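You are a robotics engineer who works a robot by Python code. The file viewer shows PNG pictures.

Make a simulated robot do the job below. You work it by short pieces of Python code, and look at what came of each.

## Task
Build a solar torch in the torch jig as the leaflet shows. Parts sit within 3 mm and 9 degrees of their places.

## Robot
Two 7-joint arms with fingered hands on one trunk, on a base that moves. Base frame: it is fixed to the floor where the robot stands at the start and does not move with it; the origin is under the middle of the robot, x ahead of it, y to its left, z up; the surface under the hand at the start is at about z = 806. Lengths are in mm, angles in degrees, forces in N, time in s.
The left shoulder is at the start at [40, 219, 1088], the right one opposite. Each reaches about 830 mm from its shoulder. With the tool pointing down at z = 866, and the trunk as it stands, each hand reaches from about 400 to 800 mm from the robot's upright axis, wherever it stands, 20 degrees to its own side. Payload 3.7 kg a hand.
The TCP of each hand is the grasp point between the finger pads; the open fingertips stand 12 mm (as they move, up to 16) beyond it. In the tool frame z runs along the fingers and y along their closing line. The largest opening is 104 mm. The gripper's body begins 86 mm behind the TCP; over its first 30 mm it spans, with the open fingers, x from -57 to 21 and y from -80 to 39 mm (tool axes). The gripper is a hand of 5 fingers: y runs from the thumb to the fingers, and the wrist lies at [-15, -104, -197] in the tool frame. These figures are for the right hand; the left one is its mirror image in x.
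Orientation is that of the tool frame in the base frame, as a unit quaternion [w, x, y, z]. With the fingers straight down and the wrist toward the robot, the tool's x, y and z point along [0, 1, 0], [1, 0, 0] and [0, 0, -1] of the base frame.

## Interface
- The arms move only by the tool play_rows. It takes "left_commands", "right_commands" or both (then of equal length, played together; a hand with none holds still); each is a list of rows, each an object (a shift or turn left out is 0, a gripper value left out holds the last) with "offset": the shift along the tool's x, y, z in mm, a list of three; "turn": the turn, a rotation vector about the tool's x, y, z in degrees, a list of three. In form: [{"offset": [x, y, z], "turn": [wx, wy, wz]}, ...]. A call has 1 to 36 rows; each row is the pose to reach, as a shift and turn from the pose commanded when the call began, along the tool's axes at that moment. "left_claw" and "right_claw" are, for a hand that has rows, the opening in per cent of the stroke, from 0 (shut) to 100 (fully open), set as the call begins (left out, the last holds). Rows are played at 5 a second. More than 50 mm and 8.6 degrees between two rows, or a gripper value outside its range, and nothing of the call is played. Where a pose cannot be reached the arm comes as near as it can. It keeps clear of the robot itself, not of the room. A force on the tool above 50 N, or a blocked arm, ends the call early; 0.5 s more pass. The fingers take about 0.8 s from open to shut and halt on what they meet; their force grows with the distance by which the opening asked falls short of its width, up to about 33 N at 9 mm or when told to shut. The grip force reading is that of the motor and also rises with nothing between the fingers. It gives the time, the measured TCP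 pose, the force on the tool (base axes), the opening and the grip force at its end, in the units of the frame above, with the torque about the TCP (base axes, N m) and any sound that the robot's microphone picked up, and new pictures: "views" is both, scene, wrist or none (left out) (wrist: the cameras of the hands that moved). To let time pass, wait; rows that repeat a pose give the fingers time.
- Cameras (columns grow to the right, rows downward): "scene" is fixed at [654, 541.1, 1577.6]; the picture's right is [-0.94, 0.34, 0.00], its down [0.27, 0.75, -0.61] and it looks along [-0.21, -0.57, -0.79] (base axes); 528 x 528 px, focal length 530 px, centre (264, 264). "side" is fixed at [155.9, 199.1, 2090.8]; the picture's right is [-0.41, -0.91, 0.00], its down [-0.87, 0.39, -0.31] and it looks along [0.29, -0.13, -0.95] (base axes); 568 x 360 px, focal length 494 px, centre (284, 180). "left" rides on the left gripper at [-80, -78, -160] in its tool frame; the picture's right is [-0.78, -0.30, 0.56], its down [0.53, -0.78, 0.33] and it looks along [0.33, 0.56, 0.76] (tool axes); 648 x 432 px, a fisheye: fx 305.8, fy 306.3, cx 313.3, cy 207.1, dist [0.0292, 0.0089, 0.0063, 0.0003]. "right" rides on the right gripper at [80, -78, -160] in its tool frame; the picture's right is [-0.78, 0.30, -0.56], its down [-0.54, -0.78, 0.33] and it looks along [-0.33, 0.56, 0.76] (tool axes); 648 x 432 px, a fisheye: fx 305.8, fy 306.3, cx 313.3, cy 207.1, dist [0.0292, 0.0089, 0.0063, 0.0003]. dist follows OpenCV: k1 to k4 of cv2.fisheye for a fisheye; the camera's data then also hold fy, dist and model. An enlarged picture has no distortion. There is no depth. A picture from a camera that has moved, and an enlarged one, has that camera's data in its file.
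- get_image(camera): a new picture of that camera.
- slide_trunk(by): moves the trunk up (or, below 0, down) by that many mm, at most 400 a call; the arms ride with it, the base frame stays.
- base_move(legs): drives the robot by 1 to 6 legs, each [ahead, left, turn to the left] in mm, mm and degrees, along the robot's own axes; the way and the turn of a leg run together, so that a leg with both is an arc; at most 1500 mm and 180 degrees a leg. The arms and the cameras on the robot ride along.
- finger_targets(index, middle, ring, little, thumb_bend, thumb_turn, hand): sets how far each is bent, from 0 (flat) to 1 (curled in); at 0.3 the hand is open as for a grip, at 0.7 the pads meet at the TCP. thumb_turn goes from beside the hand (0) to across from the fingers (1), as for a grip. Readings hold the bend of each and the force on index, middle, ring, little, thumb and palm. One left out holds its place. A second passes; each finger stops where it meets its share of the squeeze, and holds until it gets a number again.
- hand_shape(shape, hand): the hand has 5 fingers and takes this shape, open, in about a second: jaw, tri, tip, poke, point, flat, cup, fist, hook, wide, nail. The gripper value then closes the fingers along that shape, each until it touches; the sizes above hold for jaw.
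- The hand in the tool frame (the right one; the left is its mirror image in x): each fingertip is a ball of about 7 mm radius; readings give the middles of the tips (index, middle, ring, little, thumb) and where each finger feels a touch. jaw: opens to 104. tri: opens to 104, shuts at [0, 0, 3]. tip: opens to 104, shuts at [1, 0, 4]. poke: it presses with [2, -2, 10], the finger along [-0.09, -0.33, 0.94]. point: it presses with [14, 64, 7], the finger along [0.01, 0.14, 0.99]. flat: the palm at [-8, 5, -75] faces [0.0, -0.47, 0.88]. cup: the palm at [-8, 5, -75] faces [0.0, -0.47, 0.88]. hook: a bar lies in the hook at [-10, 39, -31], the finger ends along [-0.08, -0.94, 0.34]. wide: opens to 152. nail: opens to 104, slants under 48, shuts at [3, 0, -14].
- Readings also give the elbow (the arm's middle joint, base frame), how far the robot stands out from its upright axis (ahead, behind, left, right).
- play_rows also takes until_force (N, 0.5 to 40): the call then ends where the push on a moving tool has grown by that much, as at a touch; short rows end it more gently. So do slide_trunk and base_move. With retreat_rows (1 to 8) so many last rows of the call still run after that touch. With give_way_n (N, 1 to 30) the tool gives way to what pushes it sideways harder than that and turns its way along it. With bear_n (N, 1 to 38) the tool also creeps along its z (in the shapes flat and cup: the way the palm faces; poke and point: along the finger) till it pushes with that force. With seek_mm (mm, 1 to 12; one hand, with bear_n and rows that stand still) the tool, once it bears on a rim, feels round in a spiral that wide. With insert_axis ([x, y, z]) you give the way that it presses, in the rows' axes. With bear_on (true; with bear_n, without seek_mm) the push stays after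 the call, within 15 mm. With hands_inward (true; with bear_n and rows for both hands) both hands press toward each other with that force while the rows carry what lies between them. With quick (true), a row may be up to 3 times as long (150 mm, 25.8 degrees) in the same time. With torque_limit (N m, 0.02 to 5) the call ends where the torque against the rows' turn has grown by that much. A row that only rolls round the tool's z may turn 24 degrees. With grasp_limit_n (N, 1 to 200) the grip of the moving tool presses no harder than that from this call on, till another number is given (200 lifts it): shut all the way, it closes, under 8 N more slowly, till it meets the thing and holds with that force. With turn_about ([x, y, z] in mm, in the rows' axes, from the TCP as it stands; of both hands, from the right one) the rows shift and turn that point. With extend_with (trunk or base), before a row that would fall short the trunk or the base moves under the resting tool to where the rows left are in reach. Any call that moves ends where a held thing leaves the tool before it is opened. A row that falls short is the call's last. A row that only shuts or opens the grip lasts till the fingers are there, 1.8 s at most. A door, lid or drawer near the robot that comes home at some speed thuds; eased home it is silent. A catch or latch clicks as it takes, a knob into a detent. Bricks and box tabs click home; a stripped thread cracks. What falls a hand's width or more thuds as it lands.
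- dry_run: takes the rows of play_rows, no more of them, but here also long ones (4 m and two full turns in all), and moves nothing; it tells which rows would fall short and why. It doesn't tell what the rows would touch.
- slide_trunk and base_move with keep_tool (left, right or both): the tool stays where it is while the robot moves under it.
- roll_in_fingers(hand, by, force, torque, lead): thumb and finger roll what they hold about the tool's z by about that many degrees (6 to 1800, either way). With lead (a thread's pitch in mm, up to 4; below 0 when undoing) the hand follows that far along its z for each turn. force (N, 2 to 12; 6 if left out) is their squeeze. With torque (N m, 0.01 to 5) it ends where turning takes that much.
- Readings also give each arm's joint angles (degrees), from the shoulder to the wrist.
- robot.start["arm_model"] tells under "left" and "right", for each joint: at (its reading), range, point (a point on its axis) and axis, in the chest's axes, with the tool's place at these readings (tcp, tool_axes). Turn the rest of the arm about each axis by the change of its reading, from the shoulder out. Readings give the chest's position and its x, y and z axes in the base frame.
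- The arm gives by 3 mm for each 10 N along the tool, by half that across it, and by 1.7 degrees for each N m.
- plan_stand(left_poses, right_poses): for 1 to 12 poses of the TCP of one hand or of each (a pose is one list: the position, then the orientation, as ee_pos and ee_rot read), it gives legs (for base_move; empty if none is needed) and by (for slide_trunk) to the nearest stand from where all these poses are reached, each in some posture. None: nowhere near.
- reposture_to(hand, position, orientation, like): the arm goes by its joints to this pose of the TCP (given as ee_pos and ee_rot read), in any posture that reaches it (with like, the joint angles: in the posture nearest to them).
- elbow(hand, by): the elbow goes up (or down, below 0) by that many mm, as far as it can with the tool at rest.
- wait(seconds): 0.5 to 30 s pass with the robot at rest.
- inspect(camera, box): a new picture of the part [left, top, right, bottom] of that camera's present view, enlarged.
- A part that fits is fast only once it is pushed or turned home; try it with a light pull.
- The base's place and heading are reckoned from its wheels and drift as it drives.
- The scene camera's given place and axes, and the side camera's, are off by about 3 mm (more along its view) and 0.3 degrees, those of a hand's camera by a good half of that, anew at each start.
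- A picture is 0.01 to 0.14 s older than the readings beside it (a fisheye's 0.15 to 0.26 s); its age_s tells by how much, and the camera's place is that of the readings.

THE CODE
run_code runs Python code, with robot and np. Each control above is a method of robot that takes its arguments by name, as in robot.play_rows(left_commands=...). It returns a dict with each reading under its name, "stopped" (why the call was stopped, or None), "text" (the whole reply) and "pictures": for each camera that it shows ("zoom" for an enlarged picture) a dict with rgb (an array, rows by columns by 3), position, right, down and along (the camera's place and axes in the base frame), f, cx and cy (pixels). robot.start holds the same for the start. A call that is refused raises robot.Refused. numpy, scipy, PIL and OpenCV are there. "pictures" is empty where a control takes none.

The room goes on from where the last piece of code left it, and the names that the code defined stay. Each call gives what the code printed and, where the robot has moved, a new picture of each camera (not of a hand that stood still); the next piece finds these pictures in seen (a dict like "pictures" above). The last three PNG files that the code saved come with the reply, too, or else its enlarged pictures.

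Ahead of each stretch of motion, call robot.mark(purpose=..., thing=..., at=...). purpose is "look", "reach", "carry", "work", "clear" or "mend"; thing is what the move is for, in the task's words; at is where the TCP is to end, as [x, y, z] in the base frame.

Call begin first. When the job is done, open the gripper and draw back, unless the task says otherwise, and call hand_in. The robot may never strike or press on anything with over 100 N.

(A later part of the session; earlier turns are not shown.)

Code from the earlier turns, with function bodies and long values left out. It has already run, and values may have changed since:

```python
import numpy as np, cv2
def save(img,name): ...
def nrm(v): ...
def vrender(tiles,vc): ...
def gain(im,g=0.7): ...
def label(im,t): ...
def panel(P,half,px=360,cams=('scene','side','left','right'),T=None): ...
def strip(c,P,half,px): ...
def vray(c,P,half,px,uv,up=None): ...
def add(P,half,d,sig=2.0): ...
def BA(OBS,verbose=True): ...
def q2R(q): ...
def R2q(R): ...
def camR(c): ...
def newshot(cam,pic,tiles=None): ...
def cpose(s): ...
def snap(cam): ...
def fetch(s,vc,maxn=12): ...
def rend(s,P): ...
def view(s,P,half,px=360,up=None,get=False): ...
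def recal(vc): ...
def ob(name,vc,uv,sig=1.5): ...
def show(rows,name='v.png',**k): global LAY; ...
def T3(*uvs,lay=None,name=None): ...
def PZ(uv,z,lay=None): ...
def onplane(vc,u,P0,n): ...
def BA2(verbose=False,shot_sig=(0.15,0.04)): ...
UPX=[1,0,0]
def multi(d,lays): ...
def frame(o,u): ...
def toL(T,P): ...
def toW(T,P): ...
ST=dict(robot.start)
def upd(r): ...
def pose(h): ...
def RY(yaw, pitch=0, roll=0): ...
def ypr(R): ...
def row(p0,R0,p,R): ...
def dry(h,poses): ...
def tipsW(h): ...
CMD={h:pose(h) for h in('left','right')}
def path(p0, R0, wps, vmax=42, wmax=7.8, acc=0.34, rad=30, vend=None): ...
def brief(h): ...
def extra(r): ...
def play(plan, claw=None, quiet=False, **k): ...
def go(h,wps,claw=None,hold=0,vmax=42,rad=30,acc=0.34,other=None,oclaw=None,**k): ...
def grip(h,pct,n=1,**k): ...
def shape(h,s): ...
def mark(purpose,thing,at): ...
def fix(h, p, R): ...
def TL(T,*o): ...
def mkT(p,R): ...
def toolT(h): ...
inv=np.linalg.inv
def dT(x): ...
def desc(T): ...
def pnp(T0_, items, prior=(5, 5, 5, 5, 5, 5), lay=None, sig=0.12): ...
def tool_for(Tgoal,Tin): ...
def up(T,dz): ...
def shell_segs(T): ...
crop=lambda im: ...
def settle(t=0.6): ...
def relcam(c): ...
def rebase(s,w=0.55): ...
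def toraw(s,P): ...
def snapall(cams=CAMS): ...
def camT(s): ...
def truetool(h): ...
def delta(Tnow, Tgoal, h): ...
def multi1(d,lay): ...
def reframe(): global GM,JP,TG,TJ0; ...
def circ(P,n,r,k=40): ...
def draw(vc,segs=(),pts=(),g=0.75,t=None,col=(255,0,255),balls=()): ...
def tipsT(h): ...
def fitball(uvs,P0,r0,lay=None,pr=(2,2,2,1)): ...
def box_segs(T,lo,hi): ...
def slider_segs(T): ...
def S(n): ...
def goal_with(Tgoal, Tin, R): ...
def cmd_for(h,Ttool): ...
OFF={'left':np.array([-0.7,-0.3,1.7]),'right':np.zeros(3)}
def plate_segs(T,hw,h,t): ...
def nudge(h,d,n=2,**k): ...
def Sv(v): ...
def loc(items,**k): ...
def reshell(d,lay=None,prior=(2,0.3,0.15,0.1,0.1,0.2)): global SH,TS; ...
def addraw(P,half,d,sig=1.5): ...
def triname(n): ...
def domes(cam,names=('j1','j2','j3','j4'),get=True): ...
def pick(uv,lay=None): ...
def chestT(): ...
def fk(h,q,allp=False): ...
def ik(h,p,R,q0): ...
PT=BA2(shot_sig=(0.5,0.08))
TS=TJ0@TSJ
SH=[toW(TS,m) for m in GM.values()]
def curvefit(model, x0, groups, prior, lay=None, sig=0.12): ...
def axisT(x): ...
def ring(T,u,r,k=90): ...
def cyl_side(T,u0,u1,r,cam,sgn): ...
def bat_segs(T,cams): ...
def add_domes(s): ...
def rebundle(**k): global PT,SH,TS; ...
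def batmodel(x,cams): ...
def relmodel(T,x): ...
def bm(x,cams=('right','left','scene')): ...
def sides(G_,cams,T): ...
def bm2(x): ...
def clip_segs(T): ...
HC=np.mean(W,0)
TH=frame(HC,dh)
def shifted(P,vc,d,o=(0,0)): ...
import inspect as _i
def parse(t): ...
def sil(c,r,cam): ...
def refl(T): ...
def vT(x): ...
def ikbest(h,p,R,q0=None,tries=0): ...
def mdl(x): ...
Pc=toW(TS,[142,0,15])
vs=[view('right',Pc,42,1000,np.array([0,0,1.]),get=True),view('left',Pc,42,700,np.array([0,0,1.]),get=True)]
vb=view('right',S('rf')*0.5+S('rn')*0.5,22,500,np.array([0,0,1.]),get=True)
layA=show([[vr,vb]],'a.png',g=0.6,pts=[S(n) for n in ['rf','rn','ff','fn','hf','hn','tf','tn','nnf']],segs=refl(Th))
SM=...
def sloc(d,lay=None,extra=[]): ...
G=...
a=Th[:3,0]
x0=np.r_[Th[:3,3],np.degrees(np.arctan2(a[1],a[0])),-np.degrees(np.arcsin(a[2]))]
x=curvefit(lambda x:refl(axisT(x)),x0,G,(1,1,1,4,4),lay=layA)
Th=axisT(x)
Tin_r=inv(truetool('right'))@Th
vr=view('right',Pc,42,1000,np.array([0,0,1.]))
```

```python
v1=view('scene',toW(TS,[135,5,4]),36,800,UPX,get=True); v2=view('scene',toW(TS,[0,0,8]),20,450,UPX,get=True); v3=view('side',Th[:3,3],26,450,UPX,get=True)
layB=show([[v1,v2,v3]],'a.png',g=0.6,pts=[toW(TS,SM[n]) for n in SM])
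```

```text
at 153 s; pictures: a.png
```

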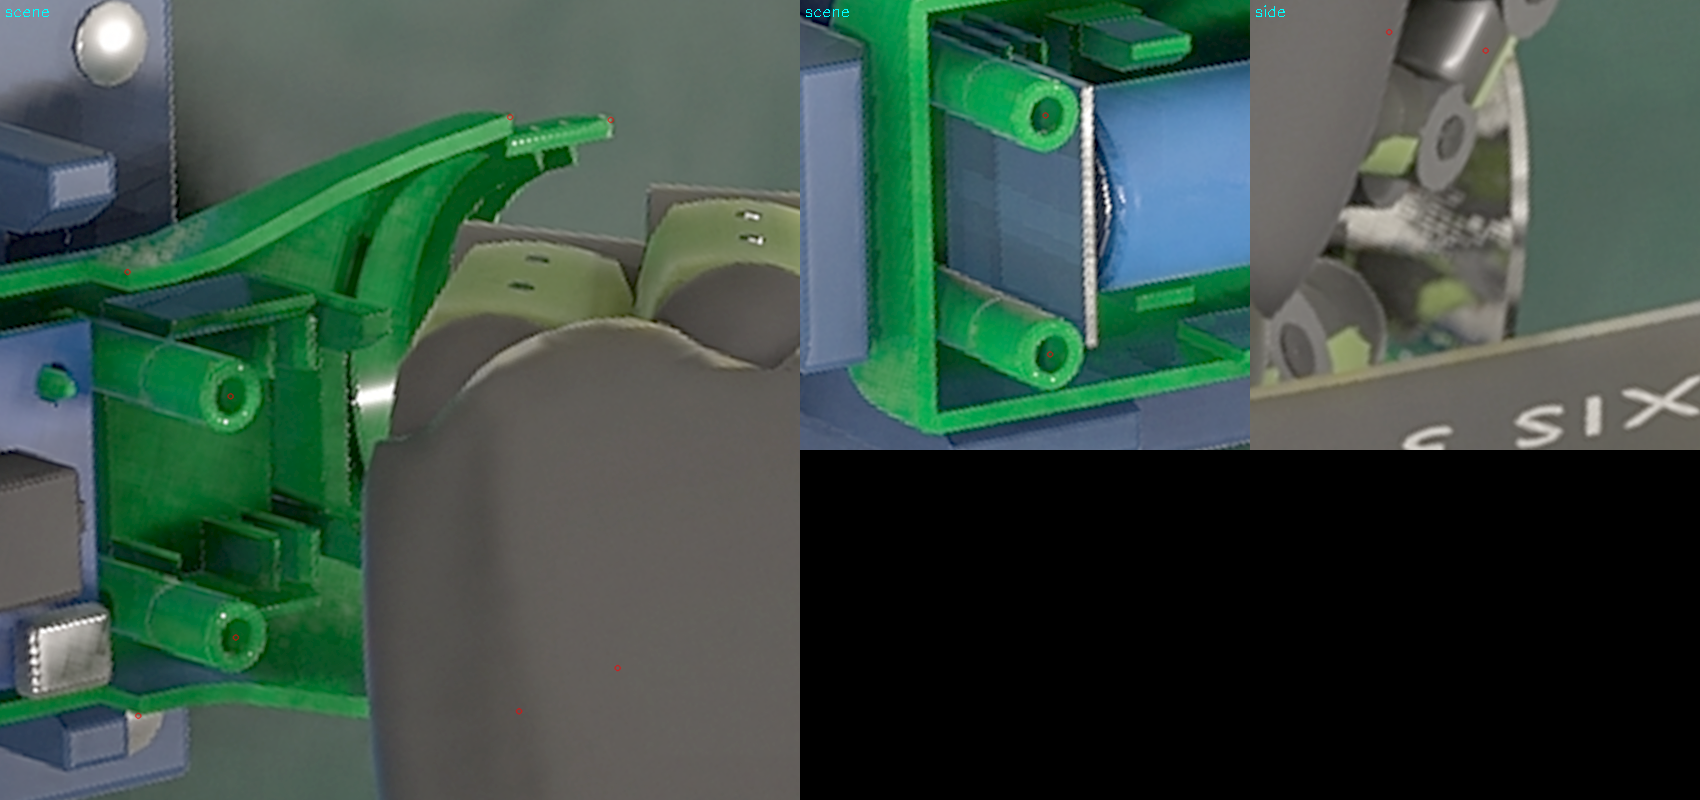

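```python
def P_(uvs,lay): return [pick(u,lay) for u in uvs]
_pick0=pick
try: print(pick((layA[0][2],np.array([1.,2.]))))[0]
except Exception as e: pass
G2=[P_(g,layA) for g in G]; G2[0]+=P_([(1513,55),(1526,130),(1528,200),(1522,290),(1516,335)],layB); G2[1]+=P_([(1511,150),(1513,200),(1507,290)],layB)
x=curvefit(lambda x:refl(axisT(x)),x,G2,(1,1,1,4,4))
Th=axisT(x); Tin_r=inv(truetool('right'))@Th
print('in shell',desc(inv(TS)@Th),'neck rear',toL(TS,toW(Th,[-23.7,0,0])),'balls',toL(TS,tipsT('right')[[0,4]]))
save(np.zeros((8,8,3),np.uint8),'v.png')
```

```text
[29, 27, 25],
        [29, 27, 25],
        [28, 26, 25]],

       [[45, 58, 47],
        [44, 57, 47],
        [45, 57, 47],
        ...,
        [26, 24, 22],
        [25, 23, 21],
        [25, 23, 22]],

       [[45, 57, 46],
        [44, 57, 47],
        [43, 57, 47],
        ...,
        [25, 23, 22],
        [24, 22, 20],
        [24, 22, 21]]], shape=(648, 648, 3), dtype=uint8)}, {'position': array([353.8, 140.5, 959.6]), 'right': array([ 0.3 , -0.29,  0.91]), 'down': array([-0.76, -0.64,  0.05]), 'along': array([ 0.57, -0.71, -0.42]), 'f': 986.0, 'cx': 1190.5, 'cy': 985.1, 'age_s': 0.173, 'rgb': array([[[ 32,  52,  39],
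        [ 31,  52,  39],
        [ 31,  52,  40],
        ...,
        [145, 136, 125],
        [145, 135, 125],
        [147, 137, 125]],

       [[ 30,  51,  37],
        [ 31,  52,  39],
        [ 32,  52,  40],
        ...,
        [147, 139, 127],
        [147, 138, 126],
        [149, 139, 127]],

       [[ 30,  50,  37],
        [ 30,  50,  38],
        [ 30,  50,  38],
        ...,
        [147, 139, 127],
        [147, 139, 127],
        [147, 139, 126]],

       ...,

       [[ 39,  46,  65],
        [ 37,  44,  63],
        [ 38,  44,  64],
        ...,
        [ 55,  93, 144],
        [ 54,  93, 143],
        [ 53,  93, 142]],

       [[ 38,  44,  64],
        [ 38,  45,  64],
        [ 38,  44,  63],
        ...,
        [ 54,  93, 143],
        [ 55,  94, 143],
        [ 54,  93, 143]],

       [[ 40,  46,  66],
        [ 40,  46,  65],
        [ 38,  45,  64],
        ...,
        [ 55,  93, 144],
        [ 55,  94, 144],
        [ 56,  95, 145]]], shape=(648, 648, 3), dtype=uint8)}, {'position': array([353.8, 140.5, 959.6]), 'right': array([ 0.3 , -0.29,  0.91]), 'down': array([-0.76, -0.64,  0.05]), 'along': array([ 0.57, -0.71, -0.42]), 'f': 1122.6, 'cx': 1248.2, 'cy': 789.0, 'age_s': 0.173, 'rgb': array([[[22, 38, 30],
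        [22, 38, 30],
        [22, 38, 30],
        ...,
        [52, 78, 63],
        [52, 78, 63],
        [54, 79, 64]],

       [[22, 38, 30],
        [23, 38, 31],
        [23, 39, 31],
        ...,
        [52, 79, 63],
        [54, 80, 64],
        [54, 79, 63]],

       [[22, 38, 30],
        [22, 38, 31],
        [24, 39, 32],
        ...,
        [52, 79, 63],
        [52, 79, 62],
        [53, 80, 63]],

       ...,

       [[47, 62, 89],
        [45, 59, 86],
        [44, 57, 84],
        ...,
        [20, 22, 31],
        [19, 22, 31],
        [20, 23, 31]],

       [[47, 63, 90],
        [48, 62, 89],
        [48, 61, 88],
        ...,
        [19, 20, 30],
        [20, 22, 31],
        [19, 22, 29]],

       [[46, 62, 88],
        [48, 62, 89],
        [48, 62, 89],
        ...,
        [20, 21, 31],
        [20, 22, 31],
        [20, 22, 30]]], shape=(648, 648, 3), dtype=uint8)}, {'position': array([353.8, 140.5, 959.6]), 'right': array([ 0.3 , -0.29,  0.91]), 'down': array([-0.76, -0.64,  0.05]), 'along': array([ 0.57, -0.71, -0.42]), 'f': 1228.1, 'cx': 1081.3, 'cy': 1081.9, 'age_s': 0.173, 'rgb': array([[[ 27,  45,  34],
        [ 28,  45,  35],
        [ 27,  44,  34],
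        ...,
        [114, 107,  99],
        [116, 108, 100],
        [117, 109, 101]],

       [[ 28,  45,  34],
        [ 27,  44,  34],
        [ 28,  45,  35],
        ...,
        [112, 106,  97],
        [113, 107,  98],
        [115, 108,  99]],

       [[ 27,  43,  32],
        [ 28,  45,  35],
        [ 28,  45,  35],
        ...,
        [113, 108,  98],
        [113, 107,  98],
        [113, 107,  98]],

       ...,

       [[ 21,  91,  30],
        [ 22,  91,  31],
        [ 19,  89,  29],
        ...,
        [ 23,  49,  37],
        [ 22,  48,  37],
        [ 23,  49,  37]],

       [[ 17,  91,  29],
        [ 20,  91,  30],
        [ 23,  93,  33],
        ...,
        [ 23,  48,  36],
        [ 23,  48,  36],
        [ 24,  50,  37]],

       [[ 17,  93,  29],
        [ 19,  92,  30],
        [ 25,  94,  34],
        ...,
        [ 23,  49,  36],
        [ 24,  50,  37],
        [ 25,  51,  38]]], shape=(648, 648, 3), dtype=uint8)}, {'position': array([353.8, 140.5, 959.6]), 'right': array([ 0.3 , -0.29,  0.91]), 'down': array([-0.76, -0.64,  0.05]), 'along': array([ 0.57, -0.71, -0.42]), 'f': 1382.7, 'cx': 1125.3, 'cy': 851.7, 'age_s': 0.173, 'rgb': array([[[ 48,  59,  85],
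        [ 48,  60,  84],
        [ 49,  61,  84],
        ...,
        [146, 138, 127],
        [146, 138, 126],
        [148, 139, 127]],

       [[ 48,  59,  84],
        [ 48,  61,  85],
        [ 48,  61,  84],
        ...,
        [148, 140, 128],
        [148, 140, 127],
        [149, 140, 128]],

       [[ 49,  62,  86],
        [ 48,  61,  85],
        [ 47,  61,  84],
        ...,
        [148, 139, 127],
        [149, 141, 129],
        [149, 141, 129]],

       ...,

       [[ 22,  29,  39],
        [ 24,  31,  42],
        [ 23,  30,  42],
        ...,
        [  3,  11,   8],
        [  1,  11,   9],
        [  4,  14,  13]],

       [[ 23,  30,  41],
        [ 24,  30,  42],
        [ 23,  30,  42],
        ...,
        [  3,  13,  11],
        [  2,  13,  11],
        [  2,  13,  11]],

       [[ 23,  28,  42],
        [ 25,  30,  43],
        [ 25,  30,  44],
        ...,
        [  3,  13,  12],
        [  2,  12,  11],
        [  2,  14,  12]]], shape=(648, 648, 3), dtype=uint8)}], 'd': array([-1.17, -0.05, -0.3 , -0.04,  0.07,  0.07]), 'tool': {'left': (array([615.2, 257.3, 831. ]), array([[ 0.99, -0.  ,  0.14],
       [-0.  , -1.  , -0.  ],
       [ 0.14,  0.  , -0.99]])), 'right': (array([434.2, -16.5, 875.6]), array([[-0.02,  1.  ,  0.01],
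       [ 0.81,  0.02, -0.59],
       [-0.59, -0.  , -0.81]]))}, 'tips': {'left': array([[  0.5,  25.1,   4.3],
       [  8.7,  -4.1, -47.2],
       [ 25.4,  -7.2, -54.7],
       [ 36.6,  -7.8, -61.8],
       [  0.1, -25.2,   3.7]]), 'right': array([[  2.1,  11.9,   4.5],
       [ -7.7,  -3.7, -53.9],
       [-25.3,  -6. , -60.6],
       [-35.3,  -6.8, -65.8],
       [  0.3, -13.8,   3.5]])}, 'cmd': {'left': (array([616.6 , 256.63, 830.64]), array([[ 0.99, -0.01,  0.14],
       [-0.01, -1.  , -0.  ],
       [ 0.14,  0.  , -0.99]])), 'right': (array([434.38, -18.46, 876.16]), array([[-0.02,  1.  ,  0.01],
       [ 0.81,  0.02, -0.59],
       [-0.59, -0.  , -0.81]]))}, 'pos0': array([353.8, 140.5, 959.6]), 'Rr': array([[ 0.3 , -0.76,  0.57],
       [-0.29, -0.64, -0.71],
       [ 0.91,  0.05, -0.42]])}, 'R0': array([[ 0.3 , -0.76,  0.57],
       [-0.29, -0.65, -0.71],
       [ 0.91,  0.04, -0.42]]), 'rgb': array([[[  3,   3,   2],
        [  3,   3,   1],
        [  3,   2,   2],
        ...,
        [ 70,  63,   6],
        [ 79,  71,  10],
        [ 83,  75,  10]],

       [[  3,   3,   2],
        [  4,   4,   2],
        [  3,   4,   2],
        ...,
        [ 54,  50,   8],
        [ 58,  54,   9],
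        [ 58,  54,   8]],

       [[  4,   4,   2],
        [  3,   4,   2],
        [  4,   4,   2],
        ...,
        [ 40,  38,  10],
        [ 43,  41,  11],
        [ 47,  44,  13]],

       ...,

       [[150, 108,  31],
        [150, 107,  30],
        [148, 104,  27],
        ...,
        [ 46,  58,  47],
        [ 45,  58,  48],
        [ 45,  58,  48]],

       [[155, 115,  40],
        [156, 114,  38],
        [155, 112,  35],
        ...,
        [ 45,  58,  48],
        [ 45,  58,  48],
        [ 45,  58,  47]],

       [[142, 108,  37],
        [150, 112,  40],
        [154, 114,  41],
        ...,
        [ 45,  58,  47],
        [ 45,  58,  47],
        [ 44,  57,  47]]], shape=(1000, 1000, 3), dtype=uint8)}, array([1., 2.]))
fit [433.72 -38.57 870.29 -88.78   0.93] sd [0.06 0.08 0.06 0.18 0.15] res [-0.12 -0.41 -0.42  0.01 -0.29 -0.16 -0.14 -0.29 -0.21 -0.01  0.03  0.06  0.04 -0.12 -0.3  -0.06  0.08  0.11  0.03  0.23  0.09 -0.16  0.11  0.07  0.4   0.31
  0.03 -0.   -0.11 -0.03 -0.09  0.03 -0.13 -0.01]
in shell p=[156.33  -0.86  27.43] rot=[-0.21  0.95 -0.18] neck rear [132.63  -0.79  27.82] balls [[134.81  11.97  27.74]
 [135.58 -13.72  29.68]]
at 153 s; pictures: v.png
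```

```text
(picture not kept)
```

```python
p0,R0=CMD['right']; d=Sv([-0.2,0.9,-19.6])
mark('carry','reflector',p0+d)
r=go('right',[(p0+np.r_[d[:2],-9],R0,8),(p0+d,R0,4)],rad=3,hold=2,until_force=2.5)
print(ST['right_fingertips'])
snapall(['right','side','scene'])
Pc=toW(TS,[140,0,4]); Th=truetool('right')@Tin_r
vr=view('right',Pc,40,950,np.array([0,0,1.]),get=True); v3=view('side',Th[:3,3],32,550,UPX,get=True)
layA=show([[vr,v3]],'a.png',g=0.6,pts=[toW(TS,SM[n]) for n in SM],segs=refl(Th))
```

```text
right p=[435.9 -15.3 854.6] ypr=[  1.28  -0.01 -36.  ] F=[ 0.1  0.9 -0.1] gap=7.6 grip=3.3 ff=[3.3, 0.0, 0.0, 0.1, 3.3, 0.0] err [ 0.55  2.95 -1.96]
  t 155.0 stopped: None | left_mean force: [0.24, -0.09, -0.17] | right_mean force: [-0.22, 0.22, 0.08] | right_touch: [[1.4, 5.6, 6.1], -, -, -, [0.6, -8.5, 3.9]] | right joints allow a turn about the tool's z of: [50.0, -160.0]
[[2.1, 11.9, 4.5], [-7.7, -3.7, -53.9], [-25.3, -6.0, -60.6], [-35.3, -6.8, -65.8], [0.3, -13.8, 3.5]]
at 155 s; pictures: scene, right, side, a.png
```

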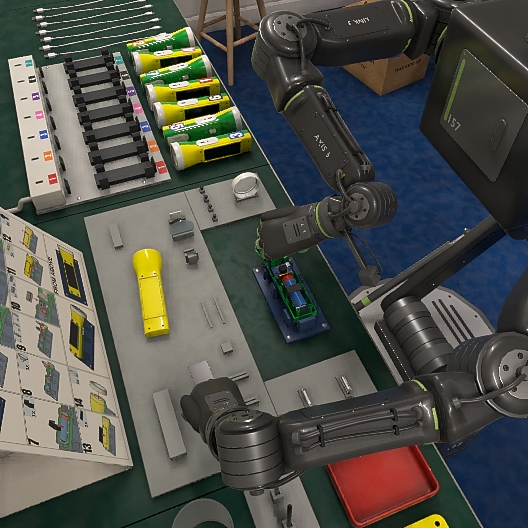

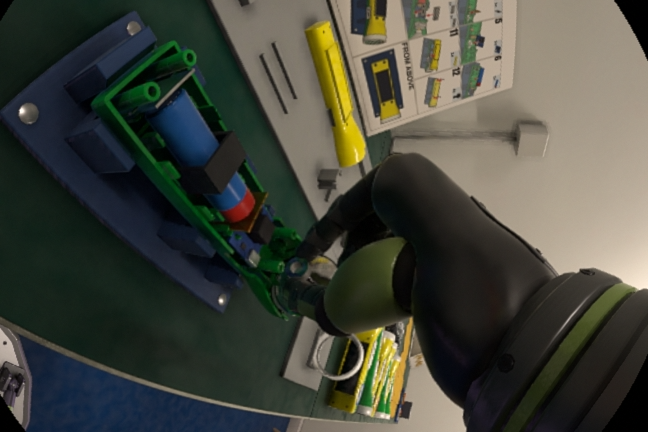

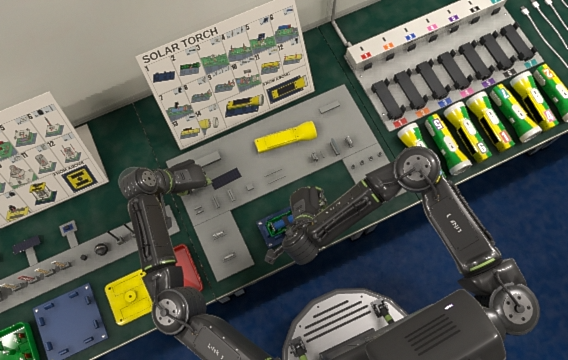

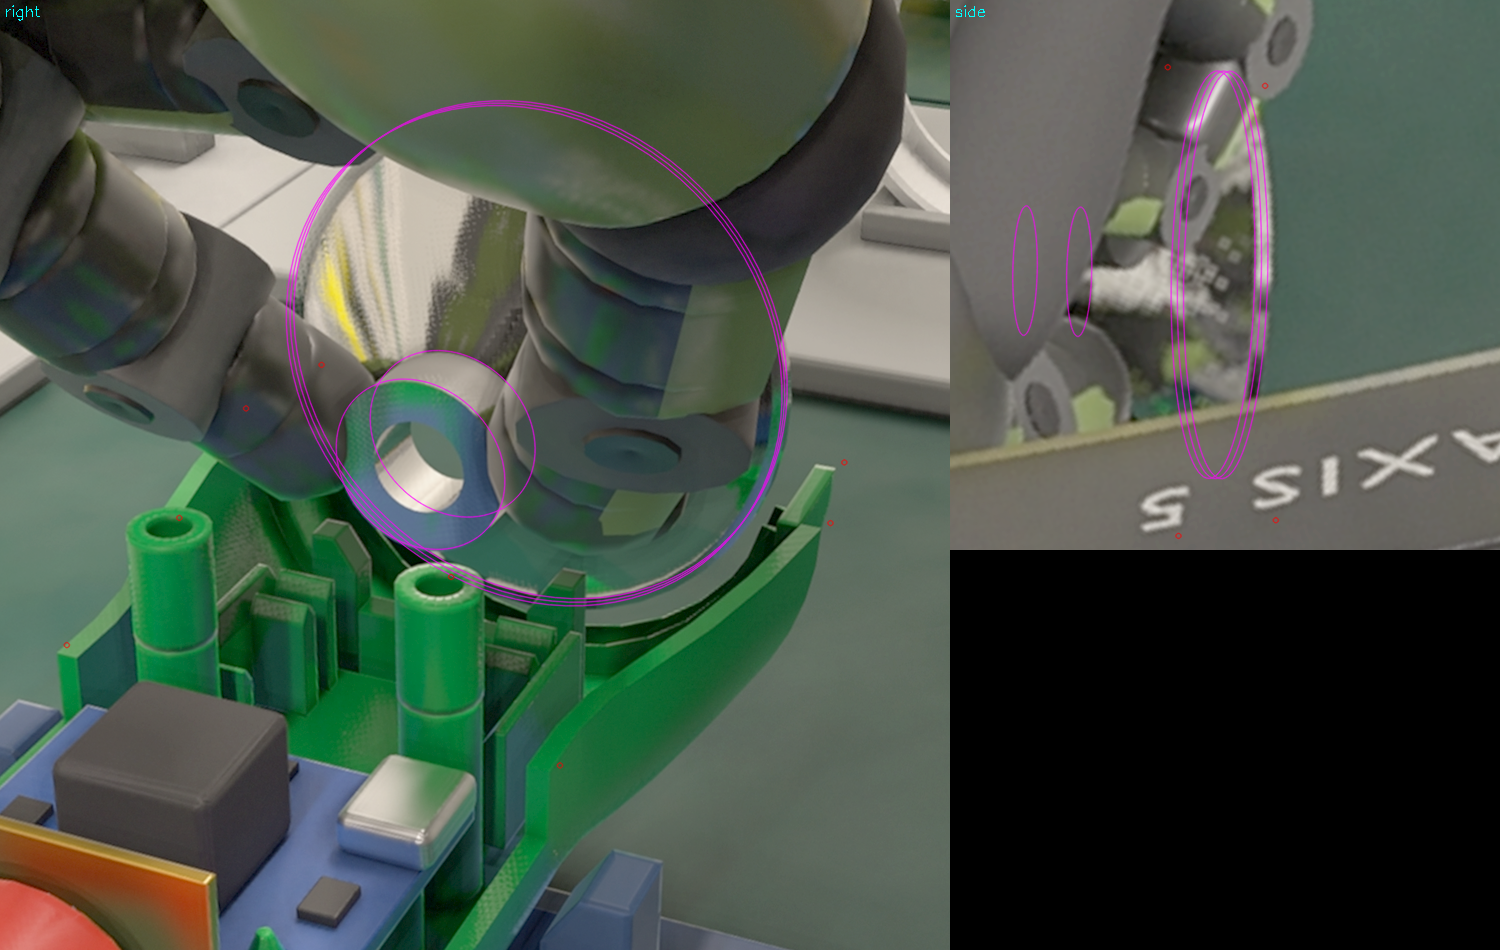

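```python
dm=domes('right')
sloc(dict(ff=(169,524),fn=(440,584),hn=(820,529),tn=(835,468),nnf=(548,768),nff=(58,653)),layA,extra=dm)
Th=truetool('right')@Tin_r
print('in shell',desc(inv(TS)@Th),'neck rear',toL(TS,toW(Th,[-23.7,0,0])),'balls',toL(TS,tipsT('right')[[0,4]]))
vr=view('right',Pc,40,950,np.array([0,0,1.])); v3=view('side',Th[:3,3],32,550,UPX)
show([[vr,v3]],'a.png',g=0.6,pts=[toW(TS,SM[n]) for n in SM],segs=refl(Th));
```

```text
right domes [('j3', [-0.59, -0.16]), ('j4', [-0.6, -0.58])]
loc right [ 0.14  0.57 -0.09 -0.1   0.08  0.07] res [0.05 0.05 0.09 0.04 0.28 0.14 0.07 0.04]
OFF right [ 0.46  2.19 -0.21]
in shell p=[156.38   0.78   8.26] rot=[-0.2   0.98 -0.16] neck rear [132.68   0.85   8.66] balls [[134.86  13.61   8.59]
 [135.63 -12.09  10.52]]
at 155 s; pictures: a.png
```

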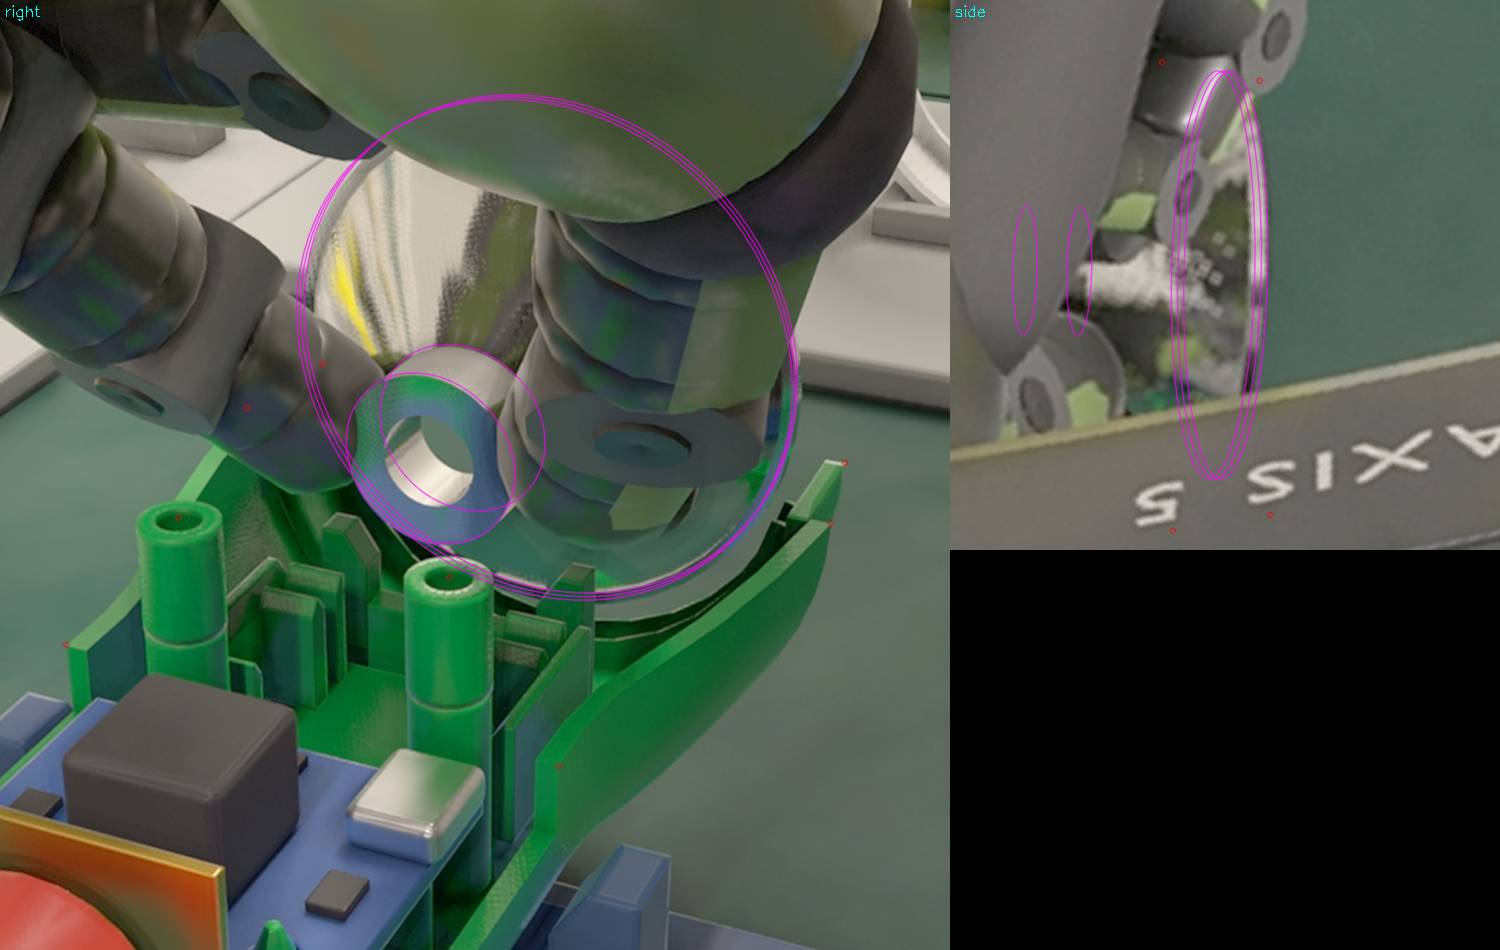

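```python
p0,R0=CMD['right']; d=Sv([-0.2,-0.6,-3.2])
mark('carry','reflector',p0+d)
r=play({'right':[(p0+np.r_[d[:2],-1.1],R0),(p0+np.r_[d[:2],-2.2],R0),(p0+d,R0),(p0+d,R0)]},until_force=2)
mark('clear','reflector',CMD['right'][0])
r=grip('right',19,n=2)
print(ST['right_fingertips'])
snapall(['right','side','scene'])
Tg_r=TS@mkT([156.2,0,0],np.eye(3))
vr=view('right',Pc,40,950,np.array([0,0,1.]),get=True); v3=view('side',Tg_r[:3,3],32,550,UPX,get=True)
layA=show([[vr,v3]],'a.png',g=0.6,pts=[toW(TS,SM[n]) for n in SM],segs=refl(Tg_r))
```

```text
right p=[434.2 -14.7 855. ] ypr=[  1.44   0.04 -36.  ] F=[0.2 0.1 0.1] gap=7.6 grip=3.0 ff=[3.1, 0.0, 0.0, 0.0, 3.3, 0.0] err [-0.55  3.36  1.64]
  t 156.0 stopped: None | right_touch: [[1.4, 5.7, 6.3], -, -, -, [1.3, -9.3, 5.4]] | right joints allow a turn about the tool's z of: [50.0, -160.0]
right p=[434.3 -14.7 855.2] ypr=[  1.28  -0.01 -36.  ] F=[ 0.5  0.  -0.4] gap=20.4 grip=0.1 ff=[0.1, 0.0, 0.1, 0.0, 0.1, 0.0] err [-0.45  3.36  1.84]
  t 157.5 stopped: None | left_mean force: [0.12, 0.06, 0.09] | right_mean force: [-0.12, 0.11, -0.32] | right joints allow a turn about the tool's z of: [50.0, -160.0]
[[-0.5, 18.4, 4.1], [-8.8, -2.9, -49.0], [-24.7, -7.1, -56.2], [-35.3, -7.4, -61.1], [-0.7, -17.4, 3.1]]
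at 158 s; pictures: scene, right, side, a.png
```

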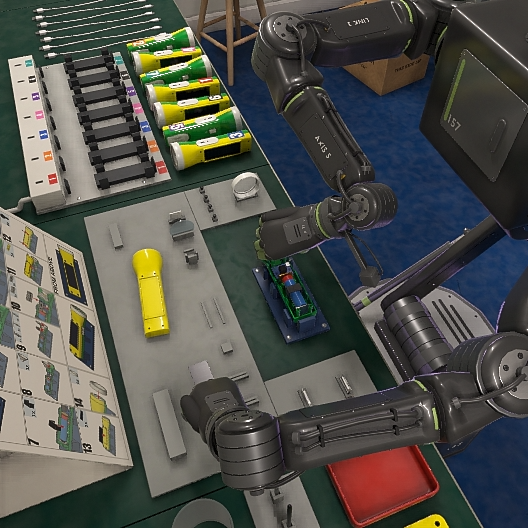

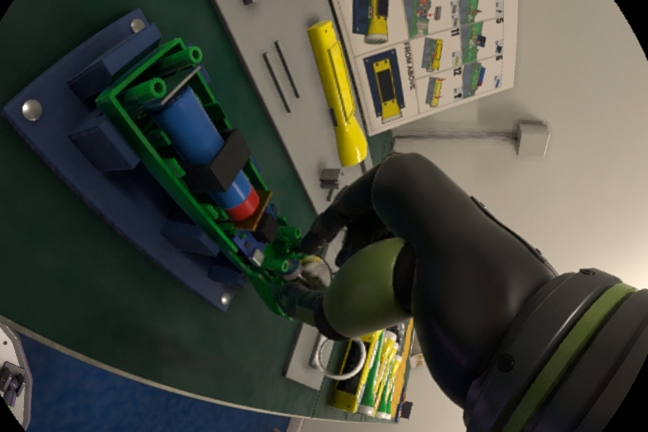

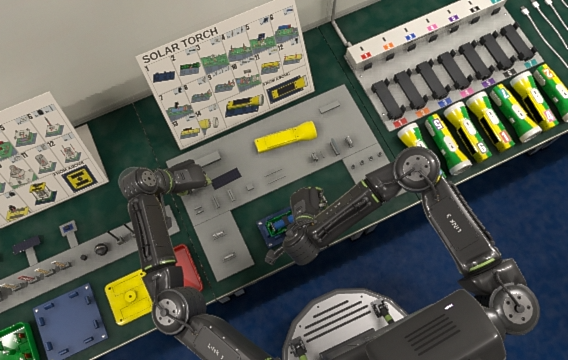

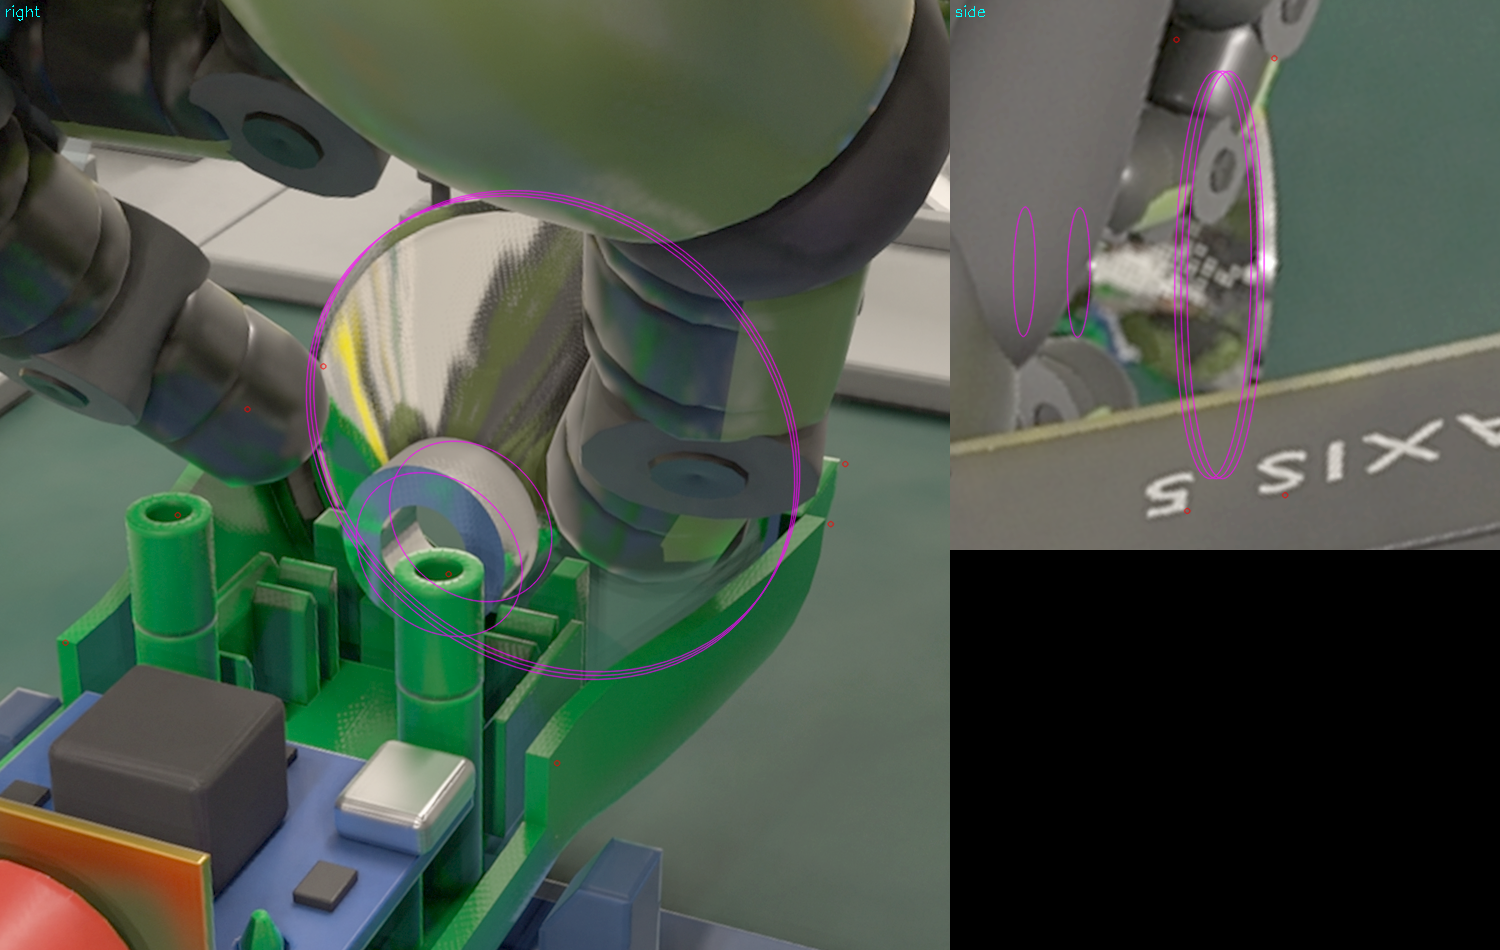

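```python
dm=domes('right')
sloc(dict(ff=(168,510),fn=(440,569),hn=(823,523),tn=(838,462),nnf=(549,760),nff=(57,642)),layA,extra=dm)
G=[[(345,290),(375,245),(430,208),(480,196),(1263,120),(1275,190),(1277,260),(1268,350)],[(330,355),(345,305),(385,248),(440,218),(500,211)],[],[(347,505),(365,476),(405,465),(450,476),(490,515),(506,560),(497,600),(360,570),(385,607)],[(410,445),(445,437),(495,457),(530,500),(538,545)]]
x=curvefit(lambda x:refl(axisT(x)),np.r_[Tg_r[:3,3],-88.6,0],G,(1,1,1,4,4),lay=layA)
Th=axisT(x); print('in shell',desc(inv(TS)@Th),'neck rear',toL(TS,toW(Th,[-23.7,0,0])),'rim bottom',toL(TS,toW(Th,[0,0,-23.7])))
save(np.zeros((8,8,3),np.uint8),'v.png')
```

```text
right domes [('j3', [-0.76, -0.43]), ('j4', [0.14, -0.57])]
loc right [-0.63  0.47  0.5  -0.08  0.07 -0.  ] res [0.12 0.1  0.17 0.09 0.02 0.19 0.08 0.19]
OFF right [-0.01  1.96  1.06]
fit [434.07 -38.97 841.64 -92.15   2.73] sd [0.19 0.22 0.14 0.47 0.51] res [-0.39 -0.68 -0.56 -0.22  0.69  0.16 -0.21 -0.31  0.98  0.71  0.34  0.53  0.98 -0.15 -0.22  0.11  0.04  0.01 -0.08  0.02  0.43  0.17 -0.13  0.02  0.2   0.14
  0.08]
in shell p=[156.72  -0.63  -1.22] rot=[-0.12  2.75 -3.56] neck rear [133.1    0.84  -0.09] rim bottom [155.59  -0.64 -24.9 ]
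at 158 s; pictures: v.png
```

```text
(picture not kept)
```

```python
snapall(['left'])
tw=tipsT('left'); print(tw[[0,4]],desc(truetool('left')),{k:PT[k].round(1) for k in ('w1','w2','w3','w4','l1','l2')},desc(TH))
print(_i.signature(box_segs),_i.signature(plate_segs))
P=HC+[0,0,-6]
vs=[view('left',P,34,800,np.array([0,0,1.]),get=True),view('side',P,34,600,UPX,get=True)]
layA=show([vs],'a.png',g=0.6,pts=[PT[k] for k in('w1','w2','w3','w4')],balls=[(tw[0],7),(tw[4],8.1)])
```

```text
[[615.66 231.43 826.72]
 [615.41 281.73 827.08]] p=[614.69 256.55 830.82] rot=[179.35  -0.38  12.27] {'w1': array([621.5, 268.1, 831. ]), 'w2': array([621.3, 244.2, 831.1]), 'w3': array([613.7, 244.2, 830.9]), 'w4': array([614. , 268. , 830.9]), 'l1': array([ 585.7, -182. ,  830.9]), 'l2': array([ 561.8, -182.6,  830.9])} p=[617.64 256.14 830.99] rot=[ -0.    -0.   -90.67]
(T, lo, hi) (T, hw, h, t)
at 158 s; pictures: a.png
```

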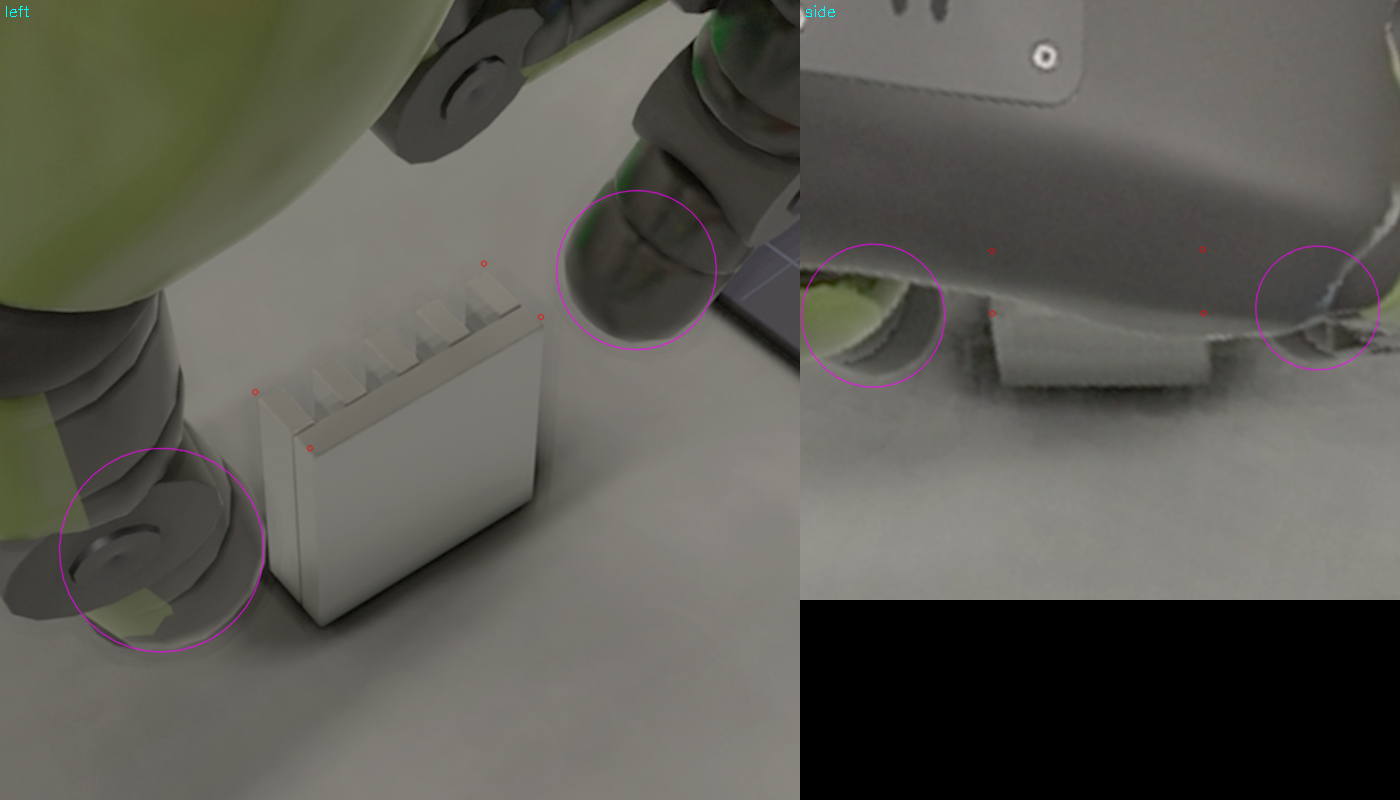

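```python
dn=np.array([0,0,-24.])
loc([(PT['w1'],(259,398)),(PT['w4'],(314,457)),(PT['w3'],(543,324)),(PT['w2'],(486,270)),(PT['w4']+dn,(321,626)),(PT['w3']+dn,(533,498)),(PT['w1']+dn,(271,571))],lay=layA)
tw=tipsT('left'); print(tw[[0,4]],desc(truetool('left')),ST['left_joint angles'])
pl,RL=CMD['left']; print(dry('left',[(pose('left')[0]+[2.5,0,0.5],RL)])[:150])
LC=(PT['l1']+PT['l2'])/2; yl=np.degrees(np.arctan2(*(PT['l1']-PT['l2'])[[1,0]])); print(LC,yl)
R9=RY(90+yl)
print(dry('right',[(np.array([434,-10,890.]),RY(5,0,-30)),(LC+[0,0,50],R9),(LC+[0,0,1],R9),(LC+[0,0,60],R9),(toW(TS,[127.3,0,50]),RY(91.4)),(toW(TS,[127.3,0,19]),RY(91.4))])[:400])
```

```text
loc left [-0.49  0.07 -0.12 -0.02 -0.03  0.03] res [0.09 0.14 0.09 0.09 0.01 0.09 0.03]
OFF left [-1.47 -0.1   0.64]
OFF right [-0.01  1.96  1.06]
[[616.09 231.42 827.18]
 [615.84 281.72 827.54]] p=[615.12 256.54 831.28] rot=[179.36  -0.39  12.33] [72.6, 32.2, -59.6, 43.0, 101.2, -82.3, -88.4]
every row is in reach
left fingertips at the last pose, as now bent (base frame): [[617.0, 231.0, 827.0], [620.0, 260.0, 879.0], [634.0, 262.0, 889.0]
[ 573.77 -182.29  830.88] 1.4170384477797968
every row is in reach
right fingertips at the last pose, as now bent (base frame): [[433.0, 7.0, 856.0], [443.0, -14.0, 909.0], [459.0, -17.0, 916.0], [470.0, -18.0, 922.0], [434.0, -29.0, 857.0]]
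at 158 s; pictures: scene, side
```

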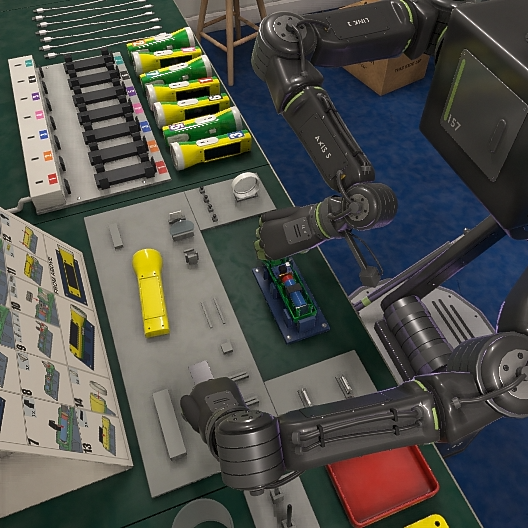

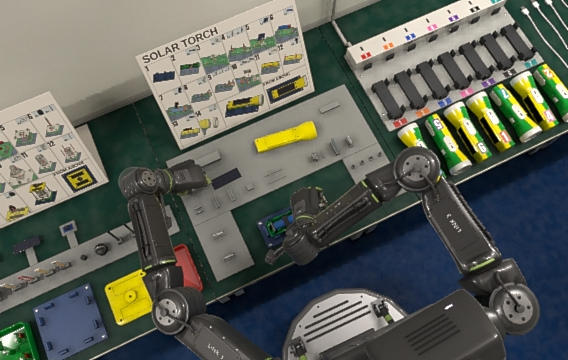

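```python
p0,R0=CMD['right']; OFF['right']=np.array([0,1.8,0.5])
PINT=np.array([0.5,-1.6,3.7])
pg=LC+[0,0,-3.0]-R9@PINT-OFF['right']
pl,RL=CMD['left']
mark('reach','LED board',pg)
r=go('right',[(p0+[0,6,14],R0,12),(p0+[4,4,40],RY(8,0,-28),25),(pg+[-25,12,56],RY(84,0,-3)),(pg+[0,0,36],R9,30),(pg+[0,0,15],R9,14)],claw=14,rad=[6,20,25,10],hold=2,other=[(pl+[1.8,-0.4,0],RL,1)])
print(ST['right_fingertips'])
snapall()
tw=tipsT('right'); print(tw[[0,4]],desc(truetool('right')))
P=LC+[0,0,-2]
vs=[view('right',P,28,750,np.array([0,0,1.]),get=True),view('scene',P,28,600,UPX,get=True)]
layA=show([vs],'a.png',g=0.6,pts=[PT[k] for k in('l1','l2')],balls=[(tw[0],7),(tw[4],8.1)])
Pc=toW(TS,[145,0,4])
layB=show([[view('scene',Pc,38,800,UPX,get=True),view('side',Pc,38,800,UPX,get=True)]],'b.png',g=0.6,segs=refl(Tg_r),pts=[toW(TS,SM[n]) for n in SM])
```

```text
right p=[ 573.9 -181.7  846.2] ypr=[91.26 -0.34 -0.35] F=[ 0.4 -0.9 -0.6] gap=13.0 grip=0.0 ff=[0.0, 0.1, 0.0, 0.0, 0.0, 0.0] err [-0.33  0.78  0.12]
left p=[617.1 256.9 829.9] ypr=[-90.24  -0.1    7.91] F=[-0.7  0.8  0.1] gap=35.9 grip=0.1 ff=[0.0, 0.0, 0.0, 0.1, 0.0, 0.0] err [-1.3   0.67 -0.74]
  t 161.7 stopped: None | left_mean force: [-0.38, 0.16, -0.36] | right_mean force: [0.24, 0.44, -0.33] | left joints allow a turn about the tool's z of: [10.0, -220.0] | right joints allow a turn about the tool's z of: [220.0, -30.0]
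[[1.0, 14.7, 4.3], [-9.0, -4.0, -46.9], [-26.0, -6.2, -54.9], [-35.3, -7.4, -61.1], [-0.1, -14.8, 2.1]]
[[ 572.02 -166.62  842.76]
 [ 573.74 -196.1   844.78]] p=[ 573.31 -181.32  846.97] rot=[ -1.94 179.69   0.59]
at 162 s; pictures: scene, right, side, a.png, b.png
```

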